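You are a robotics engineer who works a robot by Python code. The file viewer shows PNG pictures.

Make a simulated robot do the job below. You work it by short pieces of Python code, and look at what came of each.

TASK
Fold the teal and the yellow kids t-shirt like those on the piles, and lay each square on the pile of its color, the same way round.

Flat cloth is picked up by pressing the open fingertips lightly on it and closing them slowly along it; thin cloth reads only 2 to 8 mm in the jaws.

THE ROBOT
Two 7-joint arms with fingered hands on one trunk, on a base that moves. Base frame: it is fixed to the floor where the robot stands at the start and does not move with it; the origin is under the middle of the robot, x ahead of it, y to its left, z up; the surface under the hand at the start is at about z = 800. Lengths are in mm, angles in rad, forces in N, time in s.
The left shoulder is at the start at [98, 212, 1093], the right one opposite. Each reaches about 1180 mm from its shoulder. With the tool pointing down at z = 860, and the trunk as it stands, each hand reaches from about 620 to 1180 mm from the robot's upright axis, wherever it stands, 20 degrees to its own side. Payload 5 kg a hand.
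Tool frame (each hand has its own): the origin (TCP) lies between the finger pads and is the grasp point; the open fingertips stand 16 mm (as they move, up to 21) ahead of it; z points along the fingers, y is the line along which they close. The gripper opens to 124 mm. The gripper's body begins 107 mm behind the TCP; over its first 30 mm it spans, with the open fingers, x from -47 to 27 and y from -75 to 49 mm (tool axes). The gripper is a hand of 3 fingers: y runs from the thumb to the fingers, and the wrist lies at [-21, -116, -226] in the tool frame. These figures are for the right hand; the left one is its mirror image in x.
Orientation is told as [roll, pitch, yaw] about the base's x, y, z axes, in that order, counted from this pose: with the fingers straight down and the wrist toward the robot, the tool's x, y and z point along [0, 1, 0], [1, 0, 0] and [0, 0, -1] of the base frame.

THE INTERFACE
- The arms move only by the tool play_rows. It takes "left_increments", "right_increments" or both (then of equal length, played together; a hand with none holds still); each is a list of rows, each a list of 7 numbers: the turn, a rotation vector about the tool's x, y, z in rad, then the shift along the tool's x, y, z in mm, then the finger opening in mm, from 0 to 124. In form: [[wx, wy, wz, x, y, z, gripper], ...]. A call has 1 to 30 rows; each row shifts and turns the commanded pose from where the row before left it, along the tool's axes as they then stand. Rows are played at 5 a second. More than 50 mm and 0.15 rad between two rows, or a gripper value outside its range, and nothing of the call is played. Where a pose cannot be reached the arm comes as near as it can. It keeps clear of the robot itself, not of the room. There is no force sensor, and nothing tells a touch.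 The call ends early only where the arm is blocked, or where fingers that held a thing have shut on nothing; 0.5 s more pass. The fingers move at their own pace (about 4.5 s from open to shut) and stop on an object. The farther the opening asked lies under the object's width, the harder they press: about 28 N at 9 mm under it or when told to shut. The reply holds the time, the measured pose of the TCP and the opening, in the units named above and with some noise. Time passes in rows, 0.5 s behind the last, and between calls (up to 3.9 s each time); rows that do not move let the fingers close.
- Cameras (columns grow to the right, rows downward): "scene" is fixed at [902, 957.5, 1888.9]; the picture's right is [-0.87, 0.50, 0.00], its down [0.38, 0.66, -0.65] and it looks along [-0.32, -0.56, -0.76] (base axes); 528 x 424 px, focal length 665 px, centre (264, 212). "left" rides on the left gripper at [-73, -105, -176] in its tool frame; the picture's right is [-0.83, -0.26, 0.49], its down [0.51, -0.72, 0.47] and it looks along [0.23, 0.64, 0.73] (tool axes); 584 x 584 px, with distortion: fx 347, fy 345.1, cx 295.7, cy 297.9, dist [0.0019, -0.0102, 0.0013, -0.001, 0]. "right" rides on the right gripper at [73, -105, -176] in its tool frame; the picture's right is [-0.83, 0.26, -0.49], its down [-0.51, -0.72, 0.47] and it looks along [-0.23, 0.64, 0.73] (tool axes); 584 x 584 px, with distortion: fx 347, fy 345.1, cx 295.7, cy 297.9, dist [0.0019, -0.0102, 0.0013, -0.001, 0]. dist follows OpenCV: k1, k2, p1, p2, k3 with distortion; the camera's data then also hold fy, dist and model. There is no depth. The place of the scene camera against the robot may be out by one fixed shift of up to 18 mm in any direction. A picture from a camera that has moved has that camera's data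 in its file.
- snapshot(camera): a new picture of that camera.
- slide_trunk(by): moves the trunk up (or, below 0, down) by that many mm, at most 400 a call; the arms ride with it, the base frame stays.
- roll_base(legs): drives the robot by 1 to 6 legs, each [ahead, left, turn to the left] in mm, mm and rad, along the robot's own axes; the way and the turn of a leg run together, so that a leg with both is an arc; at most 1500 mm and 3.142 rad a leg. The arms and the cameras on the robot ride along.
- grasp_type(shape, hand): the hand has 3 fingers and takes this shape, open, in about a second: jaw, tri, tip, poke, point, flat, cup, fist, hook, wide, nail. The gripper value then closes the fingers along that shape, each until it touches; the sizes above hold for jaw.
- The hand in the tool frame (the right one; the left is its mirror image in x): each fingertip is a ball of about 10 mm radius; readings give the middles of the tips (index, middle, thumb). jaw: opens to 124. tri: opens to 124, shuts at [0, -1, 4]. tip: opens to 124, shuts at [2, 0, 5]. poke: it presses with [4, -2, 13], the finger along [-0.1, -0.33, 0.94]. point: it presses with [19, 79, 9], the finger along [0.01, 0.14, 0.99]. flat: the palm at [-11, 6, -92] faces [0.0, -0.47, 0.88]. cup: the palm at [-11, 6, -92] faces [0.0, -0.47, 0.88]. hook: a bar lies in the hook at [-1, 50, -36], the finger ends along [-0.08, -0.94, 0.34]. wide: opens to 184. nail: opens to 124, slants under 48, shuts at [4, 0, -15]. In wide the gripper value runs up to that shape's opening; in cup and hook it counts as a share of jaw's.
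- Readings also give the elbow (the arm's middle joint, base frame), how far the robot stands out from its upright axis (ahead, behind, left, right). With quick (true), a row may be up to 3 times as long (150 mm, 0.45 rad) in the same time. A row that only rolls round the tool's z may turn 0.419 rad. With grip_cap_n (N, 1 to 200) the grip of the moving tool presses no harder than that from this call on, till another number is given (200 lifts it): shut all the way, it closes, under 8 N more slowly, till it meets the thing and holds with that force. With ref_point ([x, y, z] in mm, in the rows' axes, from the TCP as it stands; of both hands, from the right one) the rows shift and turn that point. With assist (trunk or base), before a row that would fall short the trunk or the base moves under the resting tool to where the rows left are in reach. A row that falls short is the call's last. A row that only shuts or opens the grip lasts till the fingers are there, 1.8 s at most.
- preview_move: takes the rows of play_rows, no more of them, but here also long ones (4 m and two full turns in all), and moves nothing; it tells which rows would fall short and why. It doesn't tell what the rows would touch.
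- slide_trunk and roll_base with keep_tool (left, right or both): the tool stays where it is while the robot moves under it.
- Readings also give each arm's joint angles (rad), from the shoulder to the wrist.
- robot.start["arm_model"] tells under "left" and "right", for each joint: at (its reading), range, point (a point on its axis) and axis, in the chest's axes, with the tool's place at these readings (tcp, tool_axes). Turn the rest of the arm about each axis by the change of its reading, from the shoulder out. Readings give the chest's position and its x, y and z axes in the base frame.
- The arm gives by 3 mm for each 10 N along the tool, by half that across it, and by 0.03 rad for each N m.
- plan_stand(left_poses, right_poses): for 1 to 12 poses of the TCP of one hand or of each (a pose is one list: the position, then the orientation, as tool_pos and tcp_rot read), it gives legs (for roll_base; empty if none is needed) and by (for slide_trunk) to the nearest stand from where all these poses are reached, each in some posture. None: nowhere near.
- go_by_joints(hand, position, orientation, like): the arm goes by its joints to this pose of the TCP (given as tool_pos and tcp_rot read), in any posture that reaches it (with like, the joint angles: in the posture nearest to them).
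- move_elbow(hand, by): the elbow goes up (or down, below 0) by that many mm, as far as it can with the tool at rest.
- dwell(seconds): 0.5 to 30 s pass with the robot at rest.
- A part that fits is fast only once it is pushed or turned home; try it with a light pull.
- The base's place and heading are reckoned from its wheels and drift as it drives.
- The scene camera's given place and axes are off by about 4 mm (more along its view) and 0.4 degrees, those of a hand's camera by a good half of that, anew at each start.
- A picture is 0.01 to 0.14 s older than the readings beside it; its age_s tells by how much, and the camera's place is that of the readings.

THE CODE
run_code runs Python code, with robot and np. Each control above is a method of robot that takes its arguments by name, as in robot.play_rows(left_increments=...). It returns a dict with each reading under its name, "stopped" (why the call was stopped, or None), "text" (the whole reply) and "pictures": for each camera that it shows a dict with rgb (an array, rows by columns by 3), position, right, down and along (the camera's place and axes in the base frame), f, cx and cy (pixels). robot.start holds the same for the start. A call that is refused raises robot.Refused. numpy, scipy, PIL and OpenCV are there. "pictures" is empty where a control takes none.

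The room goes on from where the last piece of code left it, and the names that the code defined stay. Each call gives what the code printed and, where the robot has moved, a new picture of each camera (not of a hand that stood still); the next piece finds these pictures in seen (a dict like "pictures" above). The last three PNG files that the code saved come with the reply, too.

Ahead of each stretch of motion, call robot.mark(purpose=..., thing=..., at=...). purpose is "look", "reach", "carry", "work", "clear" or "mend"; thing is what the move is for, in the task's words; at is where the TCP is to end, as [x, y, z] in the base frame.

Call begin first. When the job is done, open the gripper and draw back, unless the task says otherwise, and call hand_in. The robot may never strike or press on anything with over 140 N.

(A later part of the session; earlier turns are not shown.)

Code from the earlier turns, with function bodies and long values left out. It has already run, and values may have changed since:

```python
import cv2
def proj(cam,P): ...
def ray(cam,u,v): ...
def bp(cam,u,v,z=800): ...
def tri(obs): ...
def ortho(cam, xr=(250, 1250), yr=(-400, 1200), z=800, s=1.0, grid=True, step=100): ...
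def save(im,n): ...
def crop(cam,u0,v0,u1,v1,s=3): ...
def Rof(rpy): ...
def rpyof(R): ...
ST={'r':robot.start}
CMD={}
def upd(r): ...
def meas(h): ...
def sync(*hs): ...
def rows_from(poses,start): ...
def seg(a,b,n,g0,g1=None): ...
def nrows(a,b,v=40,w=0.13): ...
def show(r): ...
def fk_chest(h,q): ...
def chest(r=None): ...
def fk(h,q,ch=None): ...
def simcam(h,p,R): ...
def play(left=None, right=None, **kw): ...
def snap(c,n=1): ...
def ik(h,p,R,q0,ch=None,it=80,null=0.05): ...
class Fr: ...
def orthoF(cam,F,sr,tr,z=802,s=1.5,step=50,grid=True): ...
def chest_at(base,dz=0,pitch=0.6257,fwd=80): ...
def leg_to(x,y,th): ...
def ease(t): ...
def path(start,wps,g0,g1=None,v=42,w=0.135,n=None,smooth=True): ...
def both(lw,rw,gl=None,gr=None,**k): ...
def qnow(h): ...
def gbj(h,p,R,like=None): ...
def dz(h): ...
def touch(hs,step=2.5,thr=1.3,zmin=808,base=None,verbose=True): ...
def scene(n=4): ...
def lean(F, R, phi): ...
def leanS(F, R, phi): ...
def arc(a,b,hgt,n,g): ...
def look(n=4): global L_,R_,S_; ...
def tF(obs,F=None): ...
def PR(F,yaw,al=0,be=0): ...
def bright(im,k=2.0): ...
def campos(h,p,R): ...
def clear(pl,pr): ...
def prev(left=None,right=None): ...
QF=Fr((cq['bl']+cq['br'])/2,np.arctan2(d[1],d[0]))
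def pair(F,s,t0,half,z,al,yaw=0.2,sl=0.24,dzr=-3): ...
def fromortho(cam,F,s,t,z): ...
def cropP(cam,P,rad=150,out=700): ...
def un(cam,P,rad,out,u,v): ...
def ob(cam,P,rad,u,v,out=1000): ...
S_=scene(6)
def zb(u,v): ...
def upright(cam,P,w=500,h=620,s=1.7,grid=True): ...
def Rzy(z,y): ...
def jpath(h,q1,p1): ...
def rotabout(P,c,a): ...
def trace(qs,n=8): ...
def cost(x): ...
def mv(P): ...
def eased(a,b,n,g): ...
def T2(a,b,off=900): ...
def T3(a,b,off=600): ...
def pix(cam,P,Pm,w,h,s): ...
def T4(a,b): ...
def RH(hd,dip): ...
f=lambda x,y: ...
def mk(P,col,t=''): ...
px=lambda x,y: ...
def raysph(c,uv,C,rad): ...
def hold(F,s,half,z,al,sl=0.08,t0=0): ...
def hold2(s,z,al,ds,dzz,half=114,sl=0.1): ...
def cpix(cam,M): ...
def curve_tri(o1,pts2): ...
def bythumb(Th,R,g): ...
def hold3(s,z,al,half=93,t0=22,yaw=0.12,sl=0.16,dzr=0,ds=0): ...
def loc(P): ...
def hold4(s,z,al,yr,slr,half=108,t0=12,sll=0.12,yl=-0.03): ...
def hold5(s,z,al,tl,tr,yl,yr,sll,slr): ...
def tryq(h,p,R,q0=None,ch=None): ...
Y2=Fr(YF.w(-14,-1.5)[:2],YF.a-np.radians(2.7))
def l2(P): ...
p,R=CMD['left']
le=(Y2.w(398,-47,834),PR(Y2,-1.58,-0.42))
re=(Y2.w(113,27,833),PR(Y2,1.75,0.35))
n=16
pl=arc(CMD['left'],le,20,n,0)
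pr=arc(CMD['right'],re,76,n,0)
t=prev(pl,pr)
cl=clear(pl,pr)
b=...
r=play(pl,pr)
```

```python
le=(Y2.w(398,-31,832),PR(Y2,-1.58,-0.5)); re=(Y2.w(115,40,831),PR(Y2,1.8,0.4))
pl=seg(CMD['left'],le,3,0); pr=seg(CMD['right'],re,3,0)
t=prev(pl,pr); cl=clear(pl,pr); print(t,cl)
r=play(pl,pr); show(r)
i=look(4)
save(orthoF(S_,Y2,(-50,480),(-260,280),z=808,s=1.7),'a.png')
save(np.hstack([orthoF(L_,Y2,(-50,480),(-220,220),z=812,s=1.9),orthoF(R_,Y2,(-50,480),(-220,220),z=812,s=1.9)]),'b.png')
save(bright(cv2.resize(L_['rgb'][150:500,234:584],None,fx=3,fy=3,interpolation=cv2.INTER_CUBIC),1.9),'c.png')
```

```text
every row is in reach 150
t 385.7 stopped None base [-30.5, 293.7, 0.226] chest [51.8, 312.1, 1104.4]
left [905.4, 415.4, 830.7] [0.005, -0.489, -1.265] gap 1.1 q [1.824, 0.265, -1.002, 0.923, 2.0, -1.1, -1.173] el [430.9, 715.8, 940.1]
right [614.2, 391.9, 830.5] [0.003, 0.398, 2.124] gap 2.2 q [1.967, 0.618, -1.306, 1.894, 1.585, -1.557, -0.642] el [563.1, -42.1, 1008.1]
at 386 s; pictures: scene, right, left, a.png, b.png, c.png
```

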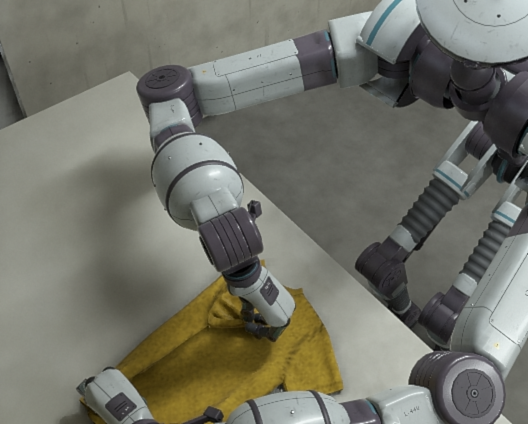

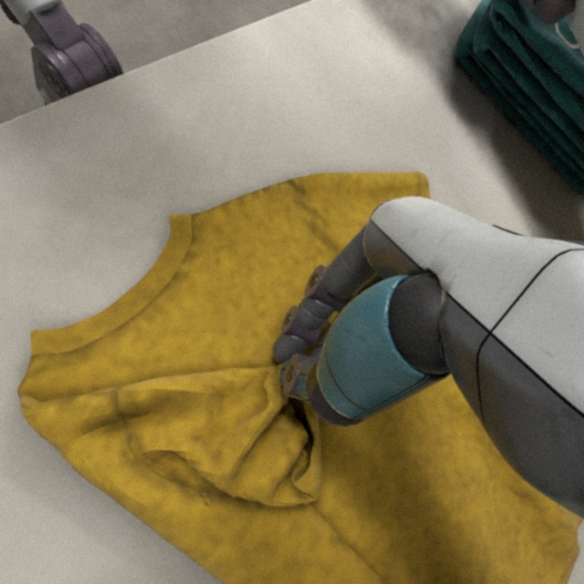

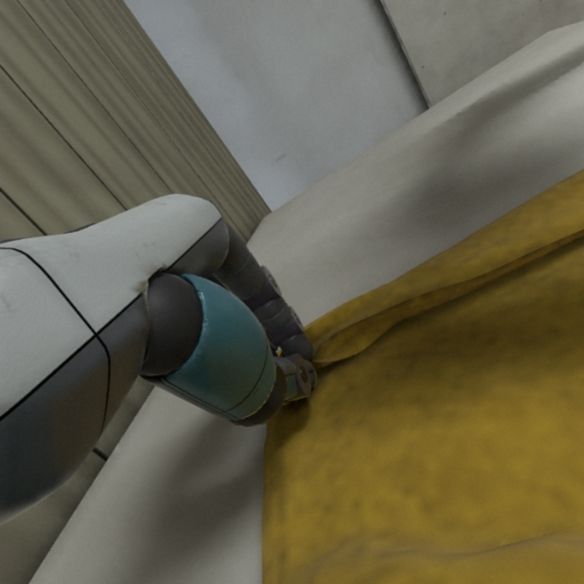

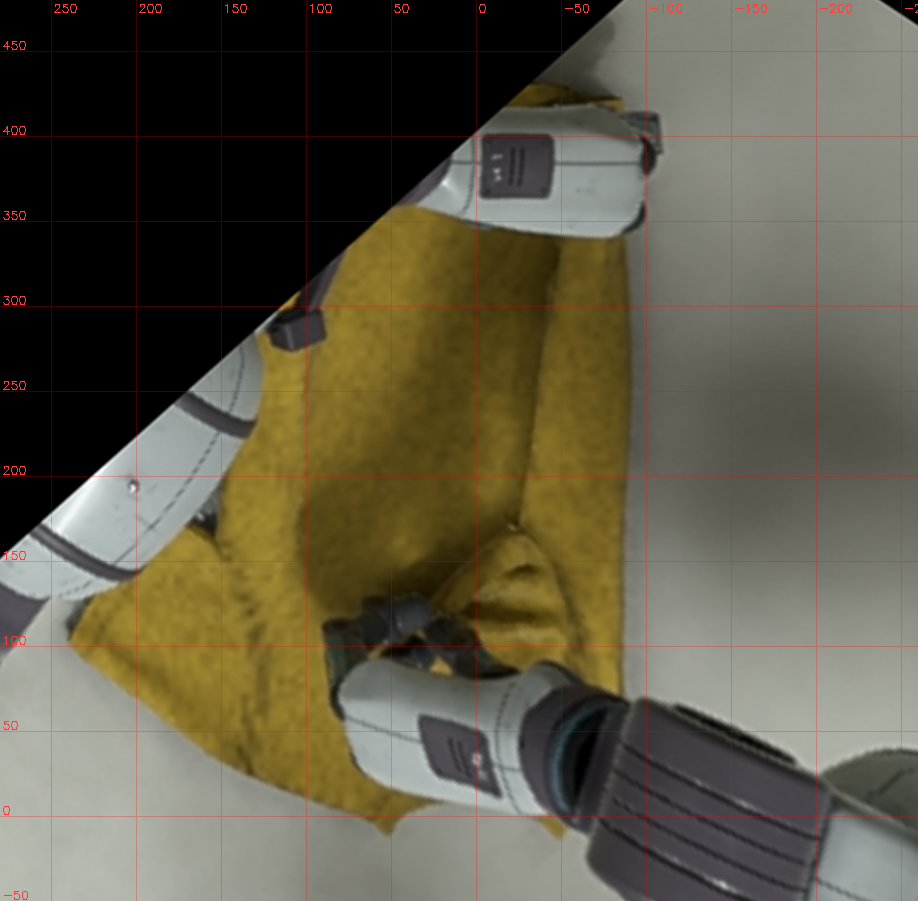

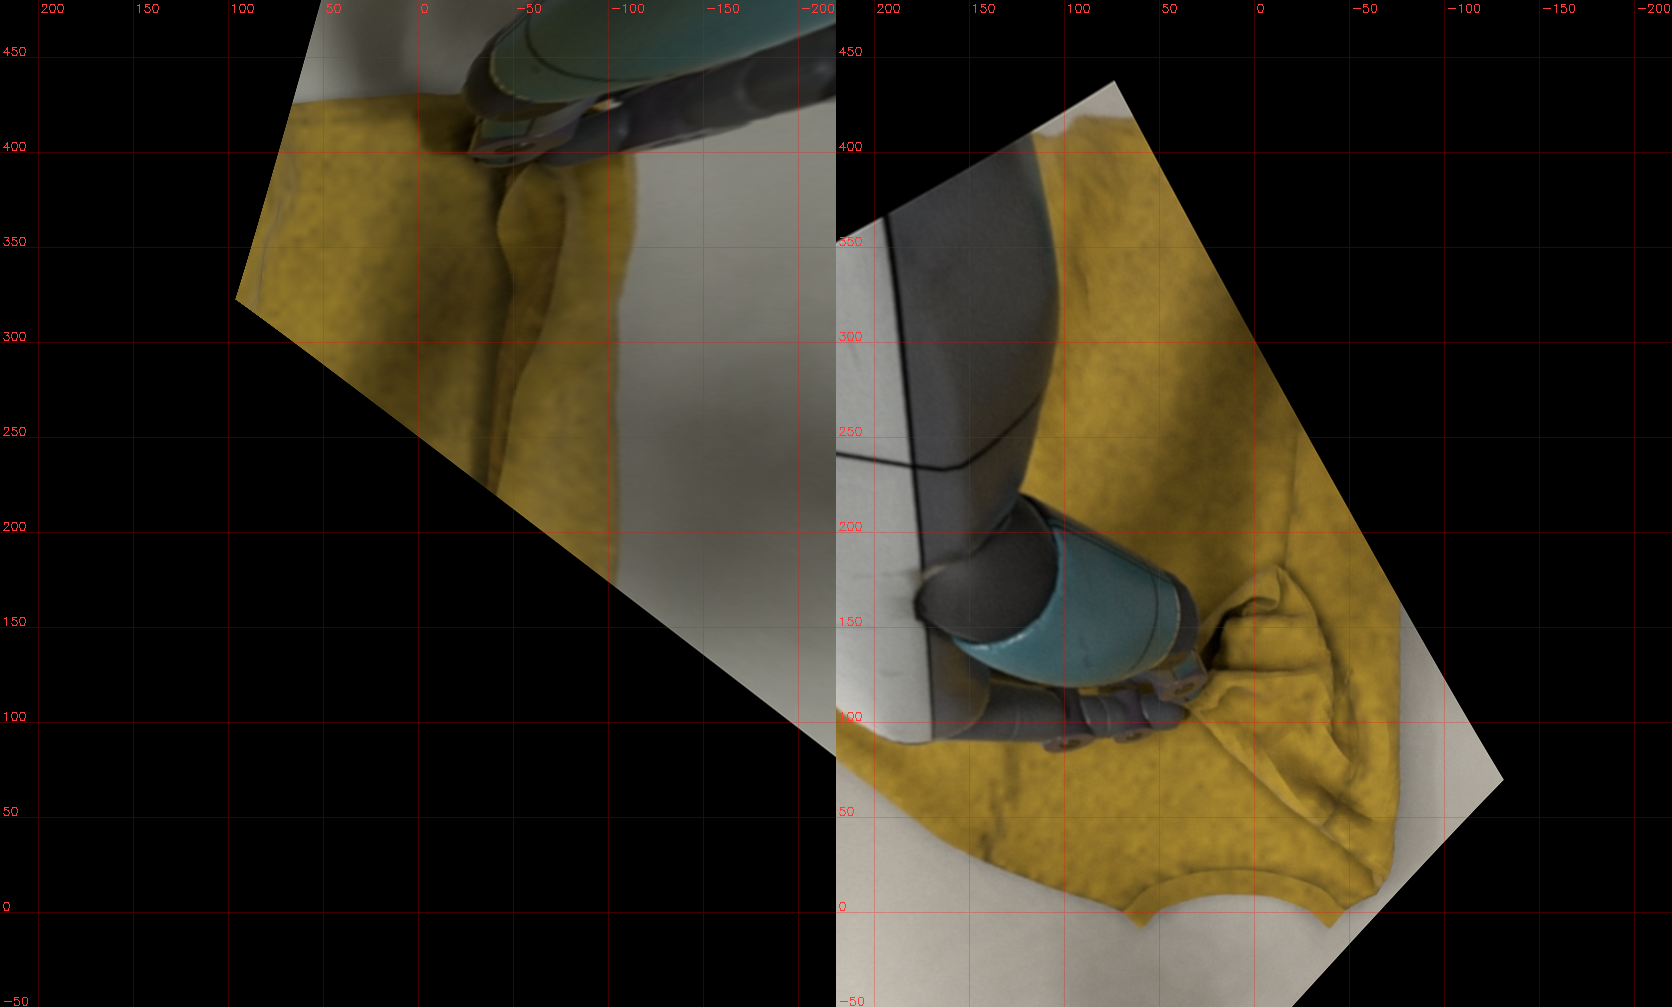

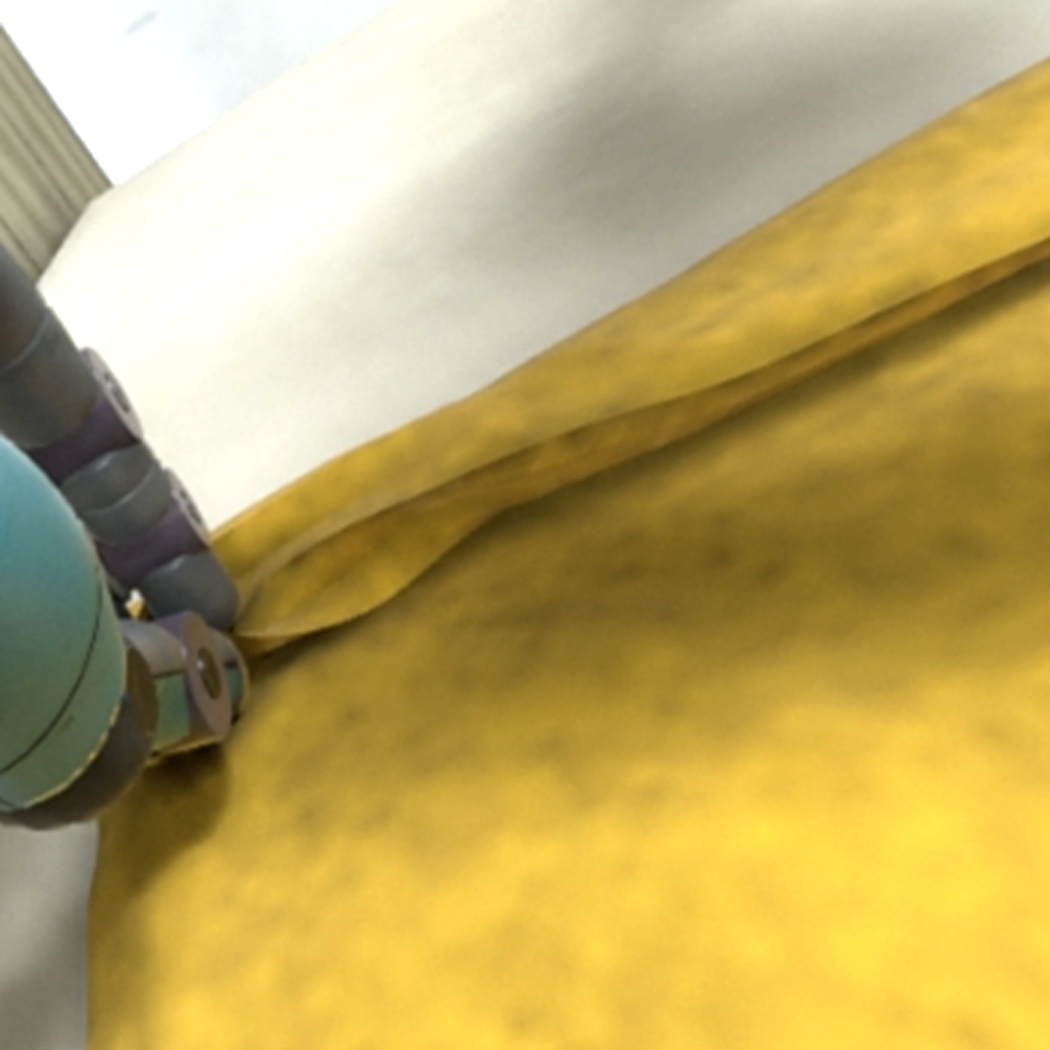

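```python
save(bright(cv2.resize(R_['rgb'][0:230,380:584],None,fx=4,fy=4,interpolation=cv2.INTER_CUBIC),2.2),'a.png')
save(bright(cv2.resize(S_['rgb'][280:424,330:528],None,fx=5,fy=5,interpolation=cv2.INTER_CUBIC),1.4),'b.png')
print(QF.l(np.array(ST['r']['left_elbow'])),ST['r']['left_elbow'])
print(np.round(fk('left',qnow('left'))[2]))
```

```text
[-16.55831396 -76.09025719] [430.9, 715.8, 940.1]
[[  39.  440. 1093.]
 [  20.  522. 1093.]
 [ 137.  588. 1042.]
 [ 431.  716.  940.]
 [ 577.  704.  938.]
 [ 862.  619.  976.]
 [ 877.  572.  952.]]
at 386 s; pictures: a.png, b.png
```

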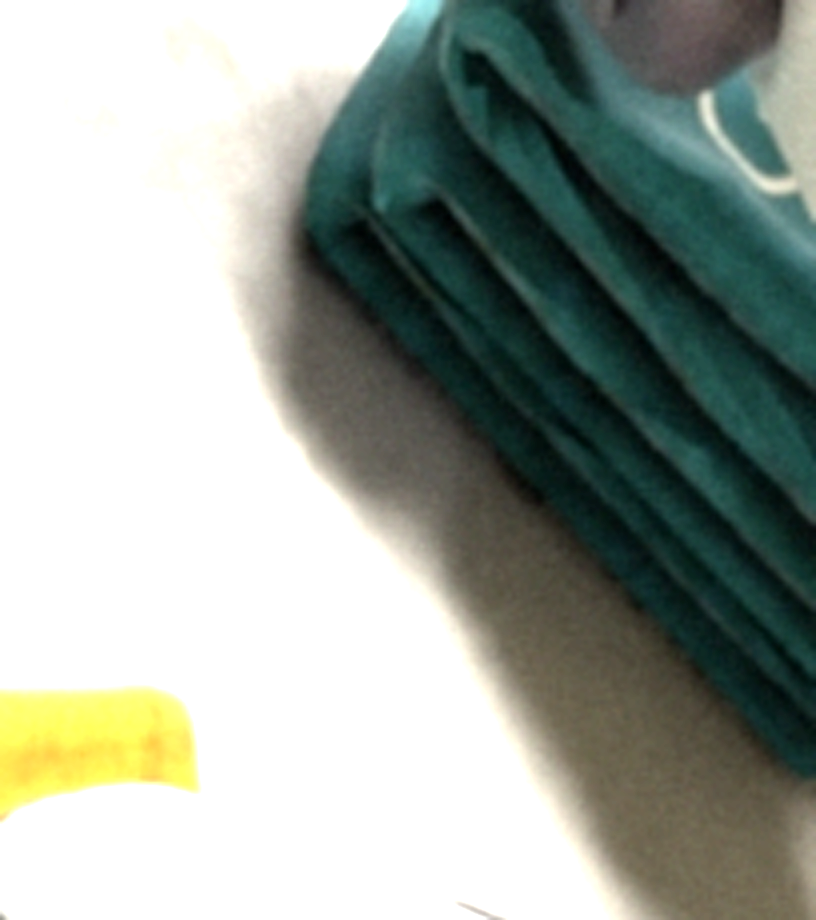

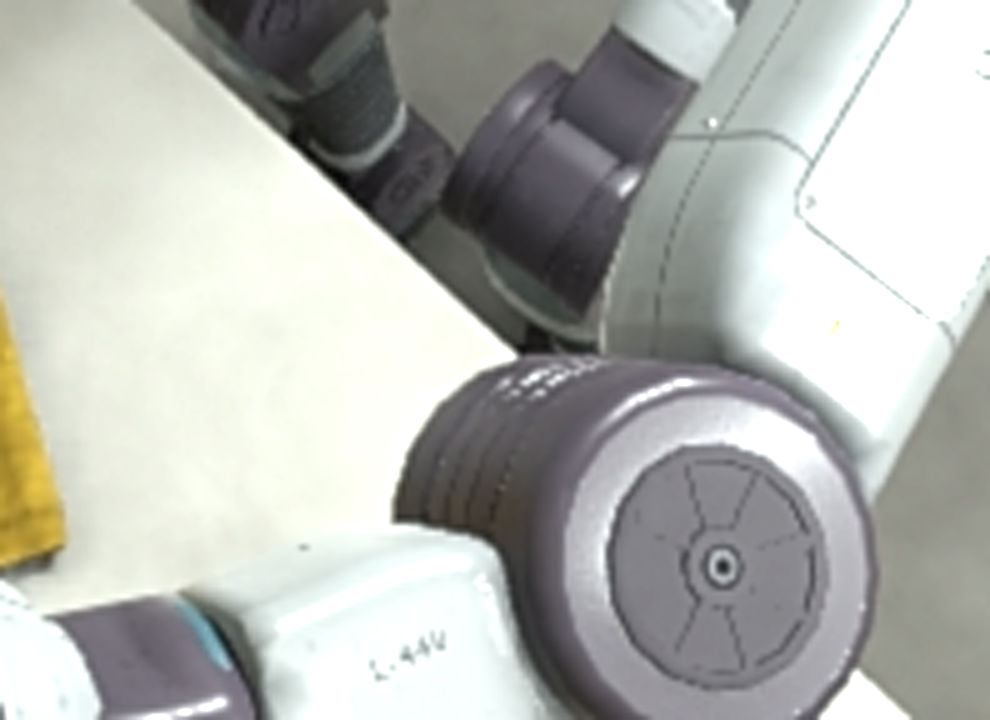

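```python
robot.mark(purpose='clear',thing='yellow kids t-shirt',at=[float(x) for x in CMD['left'][0]])
r=upd(robot.move_elbow(hand='left',by=130)); show(r)
pl=[];pr=[]
p,R=CMD['left']; q,Q=CMD['right']
for g in [7,14,20,21]:
    pl.append((p+[0,0,g*0.24],R,g)); pr.append((q+[0,0,g*0.24],Q,g))
pl+=seg(pl[-1][:2],(pl[-1][0]-R[:,2]*48,R),3,21,23); pr+=seg(pr[-1][:2],(pr[-1][0]-Q[:,2]*48,Q),3,21,23)
print(prev(pl,pr))
r=play(pl,pr); show(r)
i=look(4)
save(orthoF(S_,Y2,(-50,480),(-260,280),z=808,s=1.7),'a.png')
save(np.hstack([orthoF(L_,Y2,(-50,480),(-220,280),z=812,s=1.8),orthoF(R_,Y2,(-50,480),(-220,280),z=812,s=1.8)]),'b.png')
```

```text
t 387.8 stopped None base [-30.5, 293.7, 0.226] chest [52.1, 312.3, 1103.7]
left [905.5, 415.6, 830.6] [0.007, -0.489, -1.267] gap 1.1 q [2.149, 0.323, -1.777, 0.923, 2.84, -0.874, -1.48] el [444.9, 742.1, 1061.8]
right [614.5, 392.3, 830.4] [0.003, 0.398, 2.122] gap 2.2 q [1.967, 0.616, -1.306, 1.894, 1.585, -1.557, -0.641] el [563.1, -42.1, 1008.1]
every row is in reach
t 390.0 stopped None base [-30.6, 293.7, 0.226] chest [52.0, 311.9, 1104.8]
left [898.1, 436.8, 878.4] [0.0, -0.492, -1.262] gap 22.9 q [2.077, 0.38, -1.494, 0.974, 2.52, -0.953, -1.286] el [430.0, 764.9, 1042.0]
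right [604.5, 407.5, 879.8] [0.003, 0.398, 2.122] gap 22.9 q [2.025, 0.579, -1.274, 1.894, 1.639, -1.604, -0.59] el [571.9, -24.0, 1032.1]
at 390 s; pictures: scene, right, left, a.png, b.png
```

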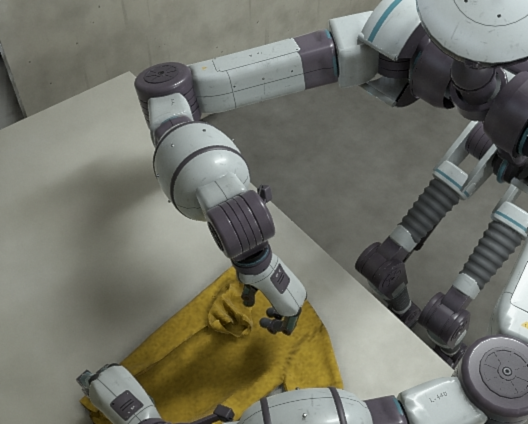

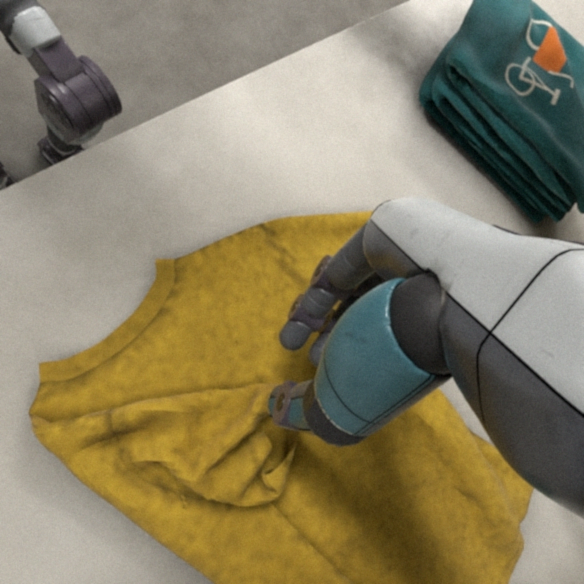

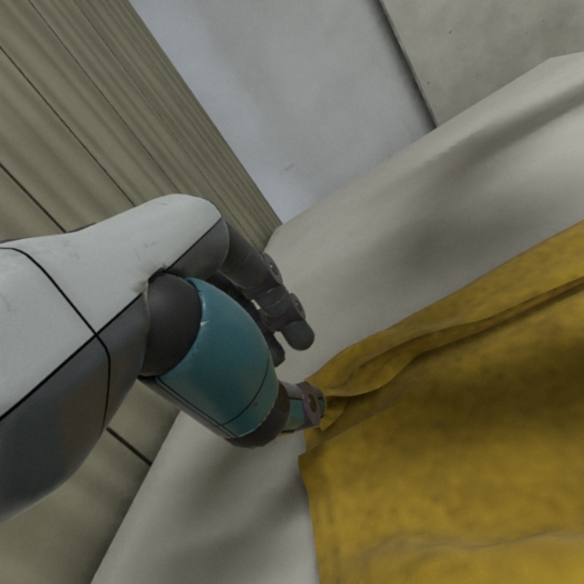

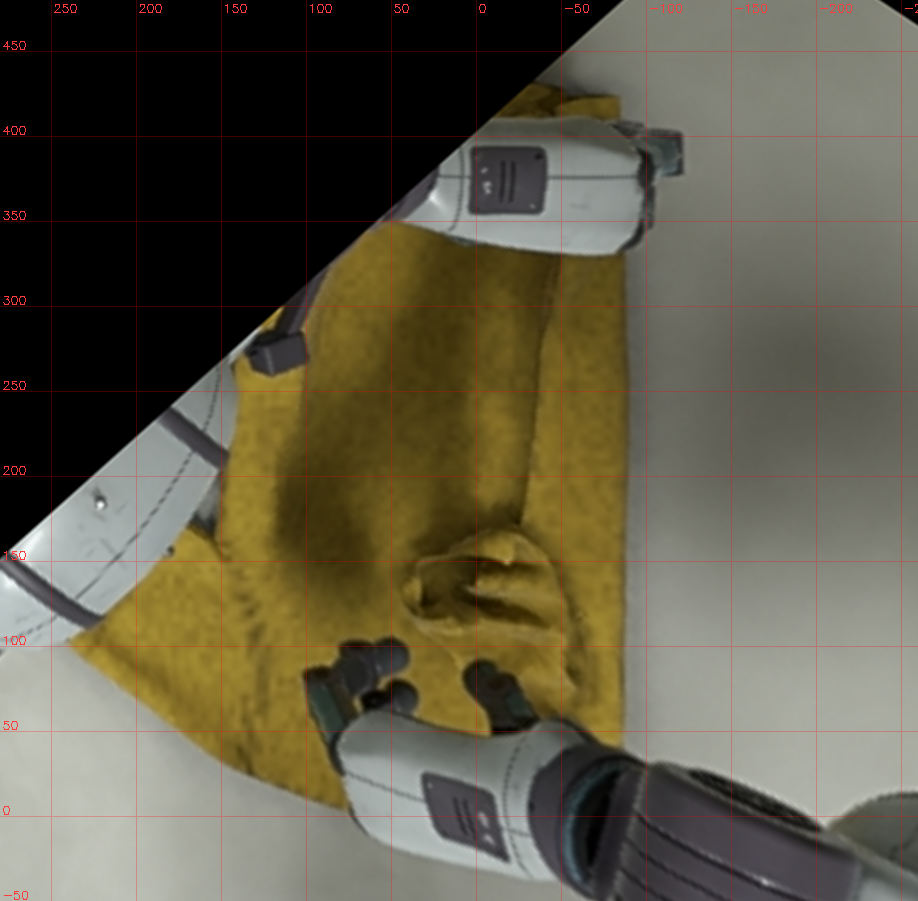

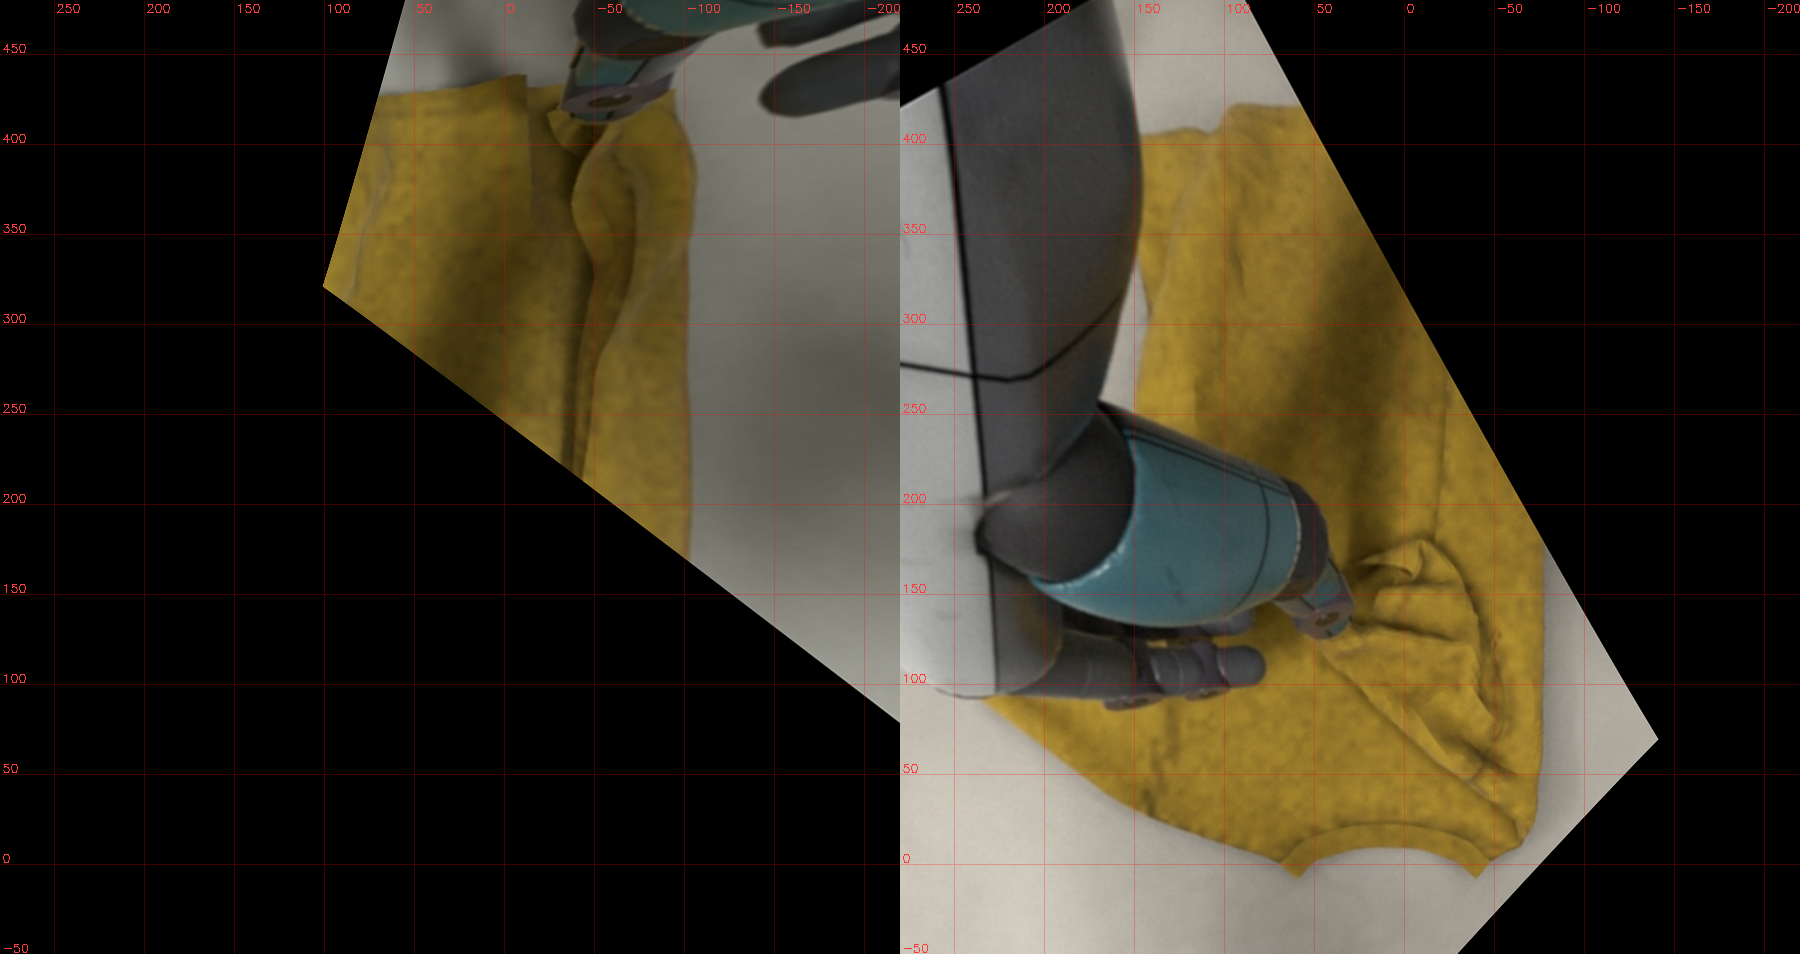

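```python
i=look(8)
a,M=cropP(S_,Y2.w(125,0,820),rad=85,out=900); fs=cpix(S_,M)
b,M2=cropP(R_,Y2.w(125,0,820),rad=85,out=900); fr=cpix(R_,M2)
save(bright(np.hstack([a,b]),1.5),'a.png')
save(np.hstack([bright(orthoF(S_,Y2,(30,200),(-100,80),z=822,s=5,step=20),1.5),bright(orthoF(R_,Y2,(30,200),(-93,87),z=822,s=5,step=20),1.5)]),'b.png')
print(l2(R_['position']),l2(S_['position']))
```

```text
[  46.4   11.8 1081.9] [ 579.9  484.2 1888.9]
at 390 s; pictures: a.png, b.png
```

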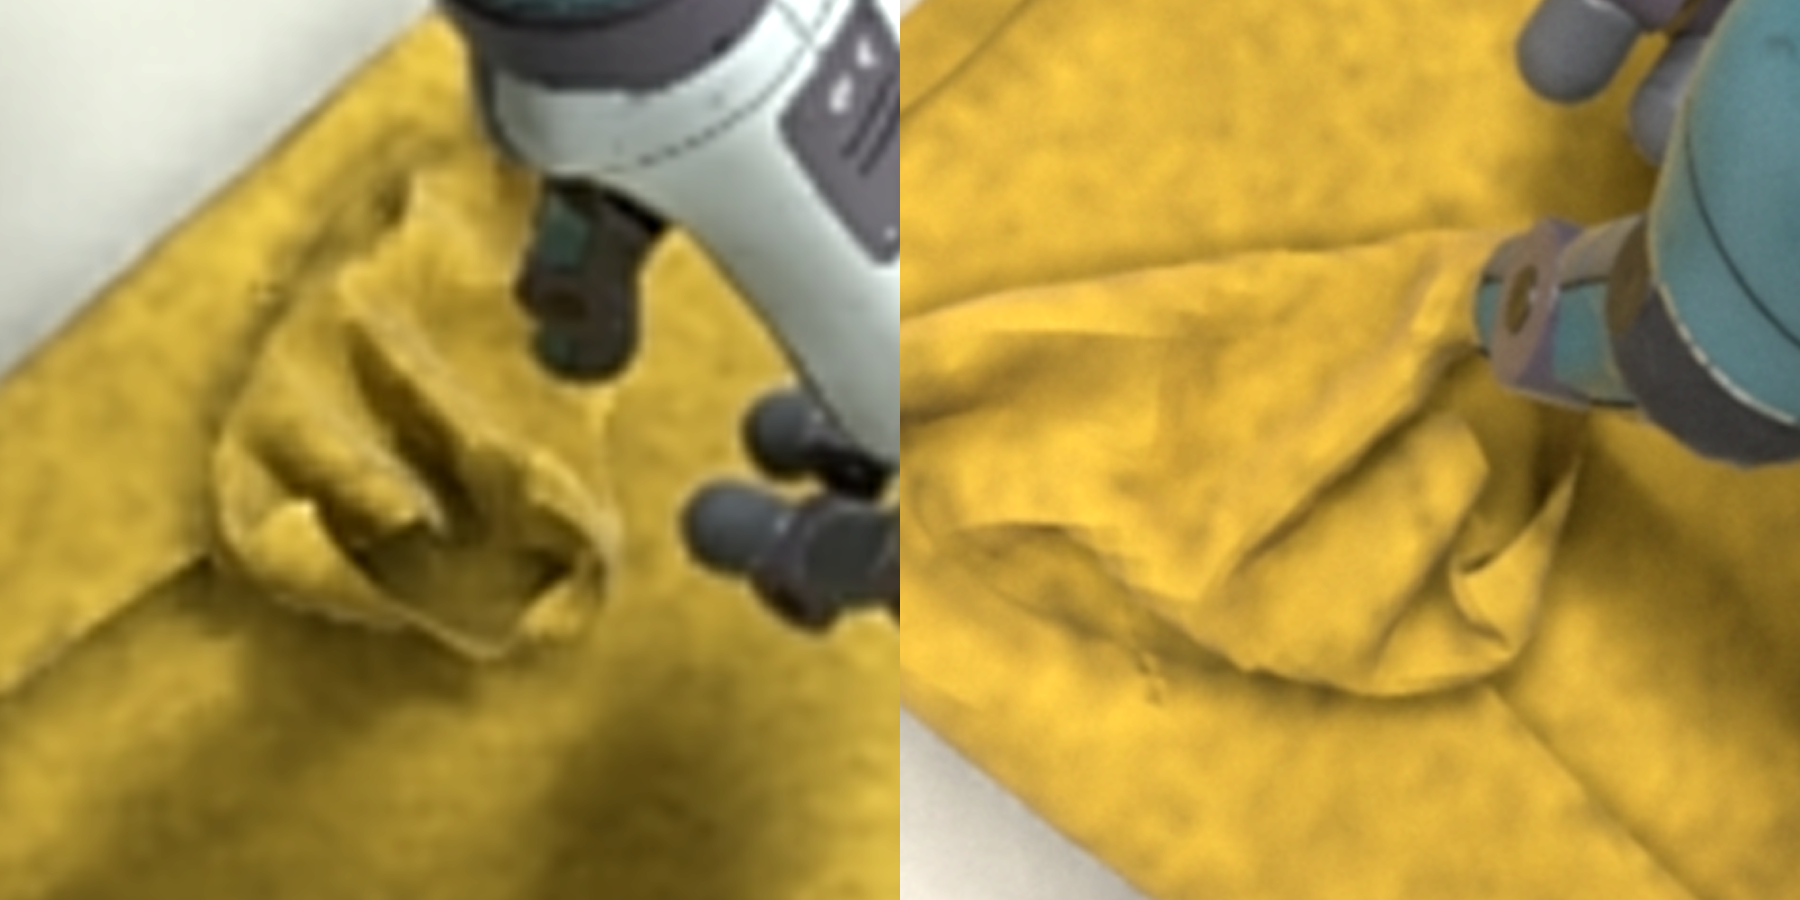

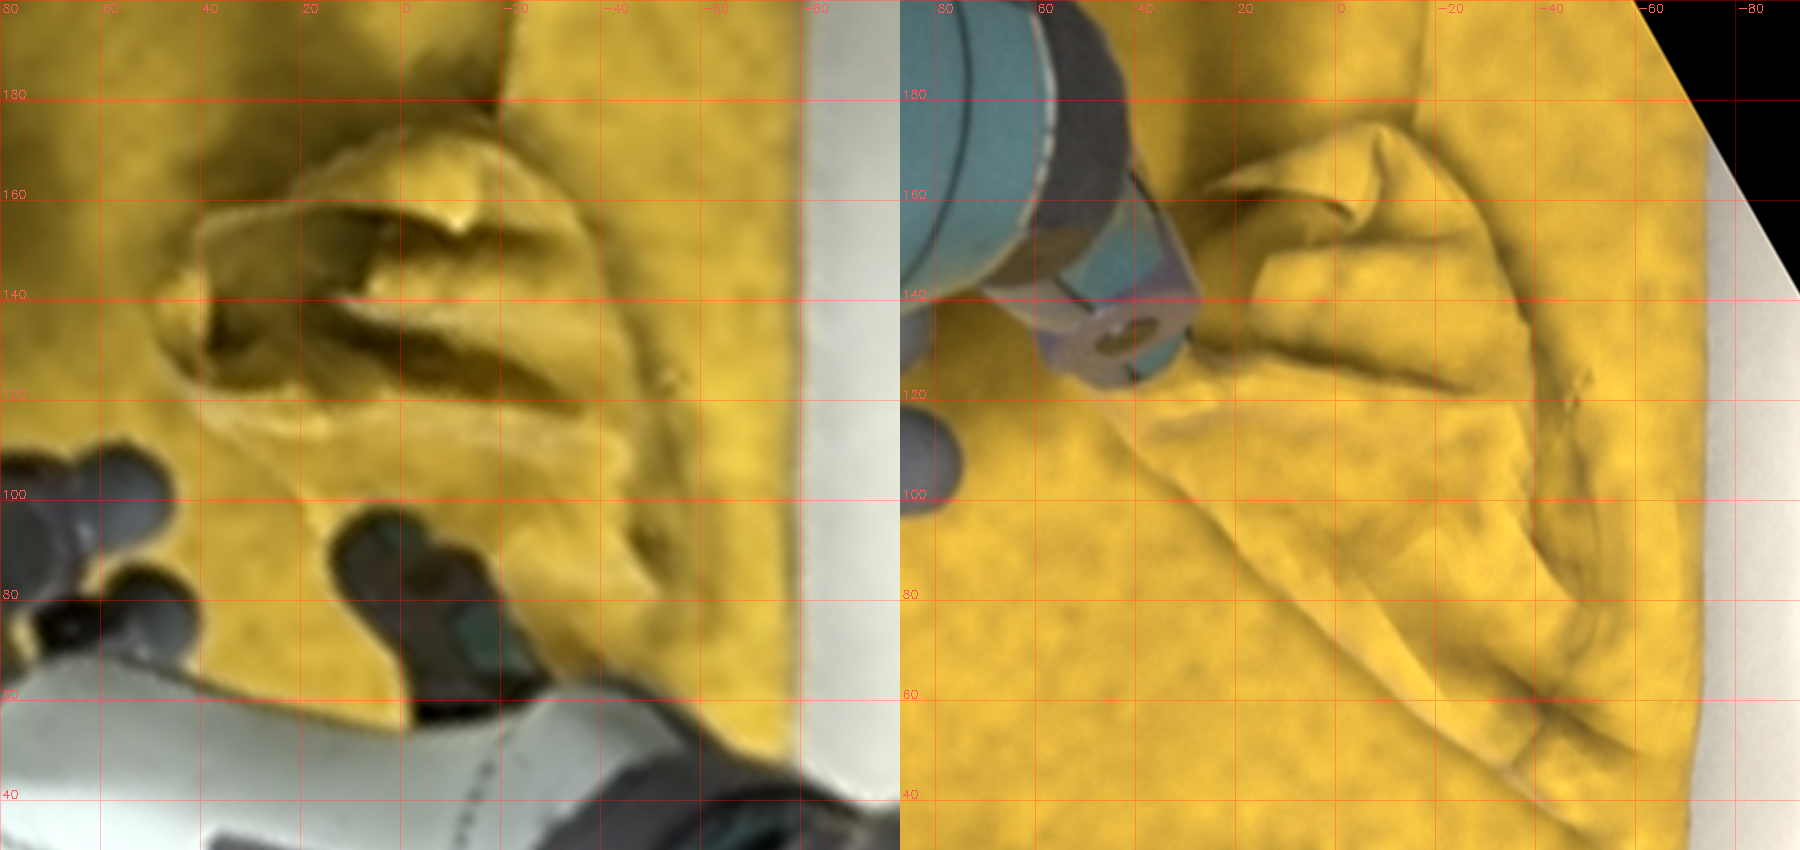

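```python
cm=np.array([142.5,214.]); yl=-2.18; ui=np.array([np.cos(yl),np.sin(yl)])
lw=[(Y2.w(385,90,925),PR(Y2,-1.62,-0.3)),(Y2.w(270,205,925),PR(Y2,-1.9,-0.15)),(Y2.w(*(cm+17*ui),866),PR(Y2,yl,-0.09))]
rw=[(Y2.w(170,25,912),PR(Y2,1.7,0.25)),(Y2.w(300,30,912),PR(Y2,1.55,0.1)),(Y2.w(384,136,866),PR(Y2,1.45,0.03))]
pl,pr=both(lw,rw,30,28,v=38)
t=prev(pl,pr); cl=clear(pl,pr); print(len(pl),t,cl)
q=qnow('left')
for a in pl[::2]+[pl[-1]]:
    q,e,pts=ik('left',a[0],a[1],q,null=0.0); print(np.round(q,2),round(e,1),pts[3].round(),pts[4].round())
```

```text
12 every row is in reach 39
[ 2.13  0.42 -1.52  0.99  2.5  -1.01 -1.25] 0.0 [ 422.  782. 1065.] [ 567.  768. 1060.]
[ 2.22  0.5  -1.59  1.07  2.44 -1.09 -1.18] 0.0 [ 401.  813. 1102.] [ 546.  800. 1104.]
[ 2.24  0.6  -1.6   1.17  2.42 -1.19 -1.23] 0.0 [ 370.  849. 1112.] [ 516.  835. 1114.]
[ 2.27  0.72 -1.63  1.35  2.4  -1.26 -1.26] 0.0 [ 329.  888. 1121.] [ 473.  866. 1124.]
[ 2.29  0.8  -1.64  1.51  2.37 -1.3  -1.28] 0.0 [ 298.  911. 1124.] [ 440.  877. 1126.]
[ 2.27  0.84 -1.66  1.69  2.33 -1.28 -1.31] 0.0 [ 280.  925. 1115.] [ 416.  873. 1111.]
[ 2.25  0.85 -1.68  1.77  2.3  -1.26 -1.31] 0.0 [ 277.  927. 1109.] [ 409.  865. 1100.]
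at 390 s; pictures: scene
```

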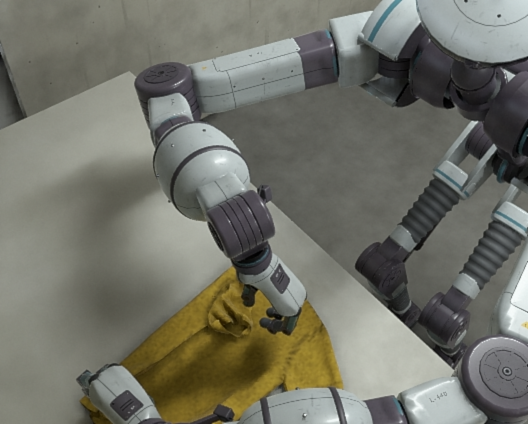

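```python
lw=[(Y2.w(385,105,925),PR(Y2,-1.62,-0.3)),(Y2.w(275,232,925),PR(Y2,-1.9,-0.15)),(Y2.w(*(cm+17*ui),866),PR(Y2,yl,-0.09))]
rw=[(Y2.w(165,8,912),PR(Y2,1.7,0.15)),(Y2.w(305,12,912),PR(Y2,1.55,0.03)),(Y2.w(384,136,866),PR(Y2,1.45,0.03))]
pl,pr=both(lw,rw,30,28,v=38)
t=prev(pl,pr); cl=clear(pl,pr); print(len(pl),t,cl)
if t.startswith('every') and cl>55:
    robot.mark(purpose='reach',thing='yellow kids t-shirt',at=[float(x) for x in Y2.w(*(cm+17*ui),824)])
    r=play(pl,pr); show(r)
    i=look(4)
    save(np.hstack([bright(orthoF(L_,Y2,(60,230),(130,290),z=808,s=5,step=20),1.3),bright(orthoF(R_,Y2,(290,460),(50,210),z=808,s=5,step=20),1.3)]),'a.png')
    save(orthoF(S_,Y2,(-50,480),(-260,280),z=808,s=1.7),'b.png')
    print(l2(L_['position']),l2(R_['position']))
```

```text
12 every row is in reach 81
t 392.9 stopped None base [-30.5, 293.8, 0.226] chest [52.5, 311.9, 1103.3]
left [581.6, 551.6, 865.1] [-0.002, -0.082, -1.859] gap 29.2 q [2.203, 0.853, -1.602, 1.772, 2.26, -1.288, -1.279] el [277.1, 927.0, 1091.8]
right [840.3, 568.0, 865.6] [-0.002, 0.033, 1.77] gap 27.0 q [2.026, 0.23, -1.185, 0.984, 1.693, -1.349, -0.86] el [589.9, 140.0, 1024.1]
[ 141.5  338.5 1031.3] [ 299.7   45.1 1044. ]
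at 393 s; pictures: scene, right, left, a.png, b.png
```

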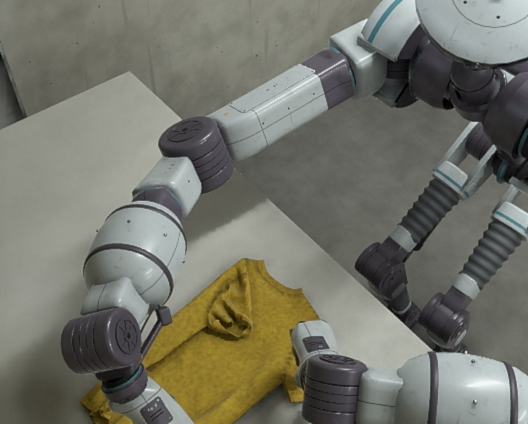

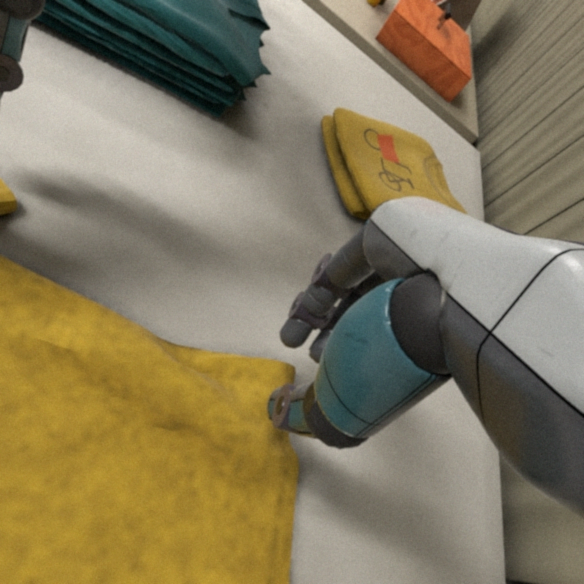

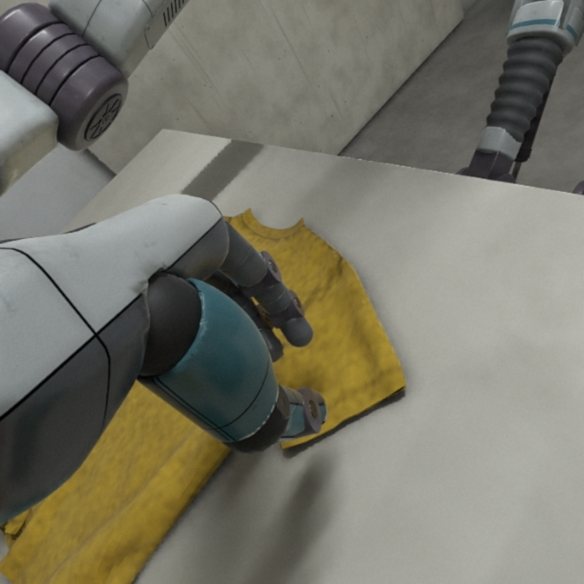

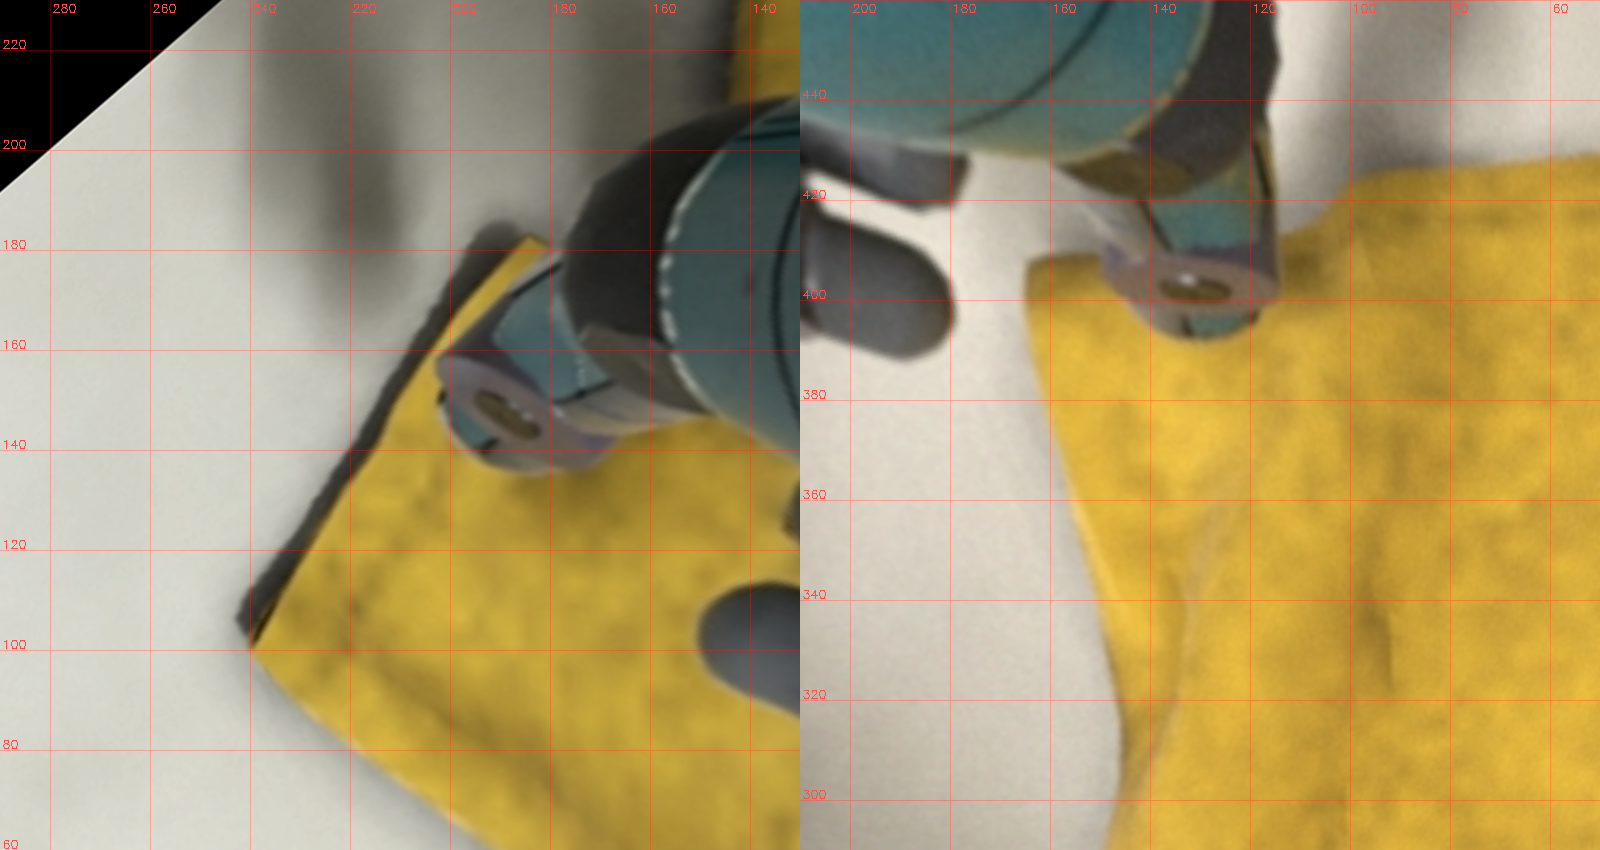

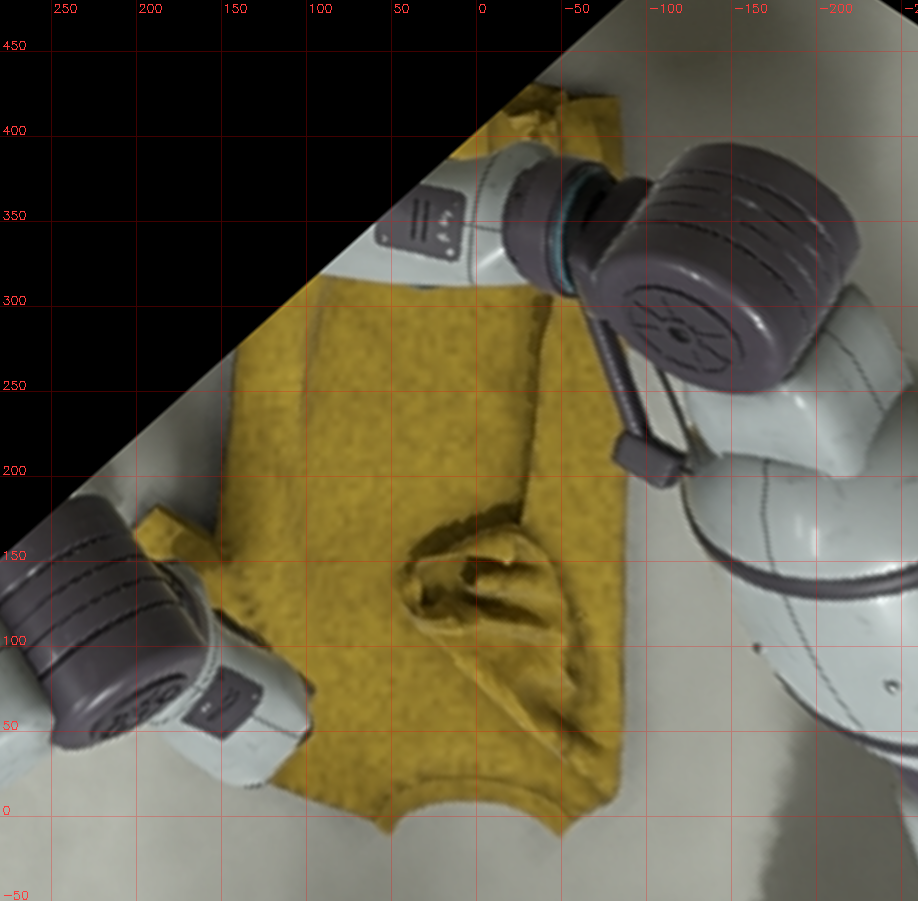

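```python
cm=np.array([141.5,213.]); yl=-2.16; ui=np.array([np.cos(yl),np.sin(yl)])
lw=[(Y2.w(*(cm+16.5*ui),828),PR(Y2,yl,-0.09))]; rw=[(Y2.w(385,145,826),PR(Y2,1.68,0.015))]
pl,pr=both(lw,rw,30,29,v=14)
r=play(pl,pr); print(dz('left'),dz('right'))
r=touch(['left','right'],step=2.2,thr=1.8,zmin=815,base={h:min(0,dz(h)) for h in('left','right')})
i=look(3)
a,_=cropP(L_,Y2.w(135,200,812),rad=80,out=800); b,_=cropP(R_,Y2.w(385,145,812),rad=80,out=800); save(bright(np.hstack([a,b]),1.4),'a.png')
```

```text
-1.2000000000000455 -0.7000000000000455
[('left', np.float64(825.8), np.float64(0.5), 29.2, [-0.001, -0.08]), ('right', np.float64(823.8), np.float64(-0.4), 28.1, [-0.004, 0.018])]
[('left', np.float64(823.6), np.float64(2.5), 30.0, [-0.001, -0.079]), ('right', np.float64(821.6), np.float64(-0.2), 28.1, [-0.004, 0.018])]
[('left', np.float64(823.6), np.float64(2.3), 30.7, [-0.001, -0.079]), ('right', np.float64(819.4), np.float64(1.4), 28.5, [-0.004, 0.018])]
at 396 s; pictures: scene, right, left, a.png
```

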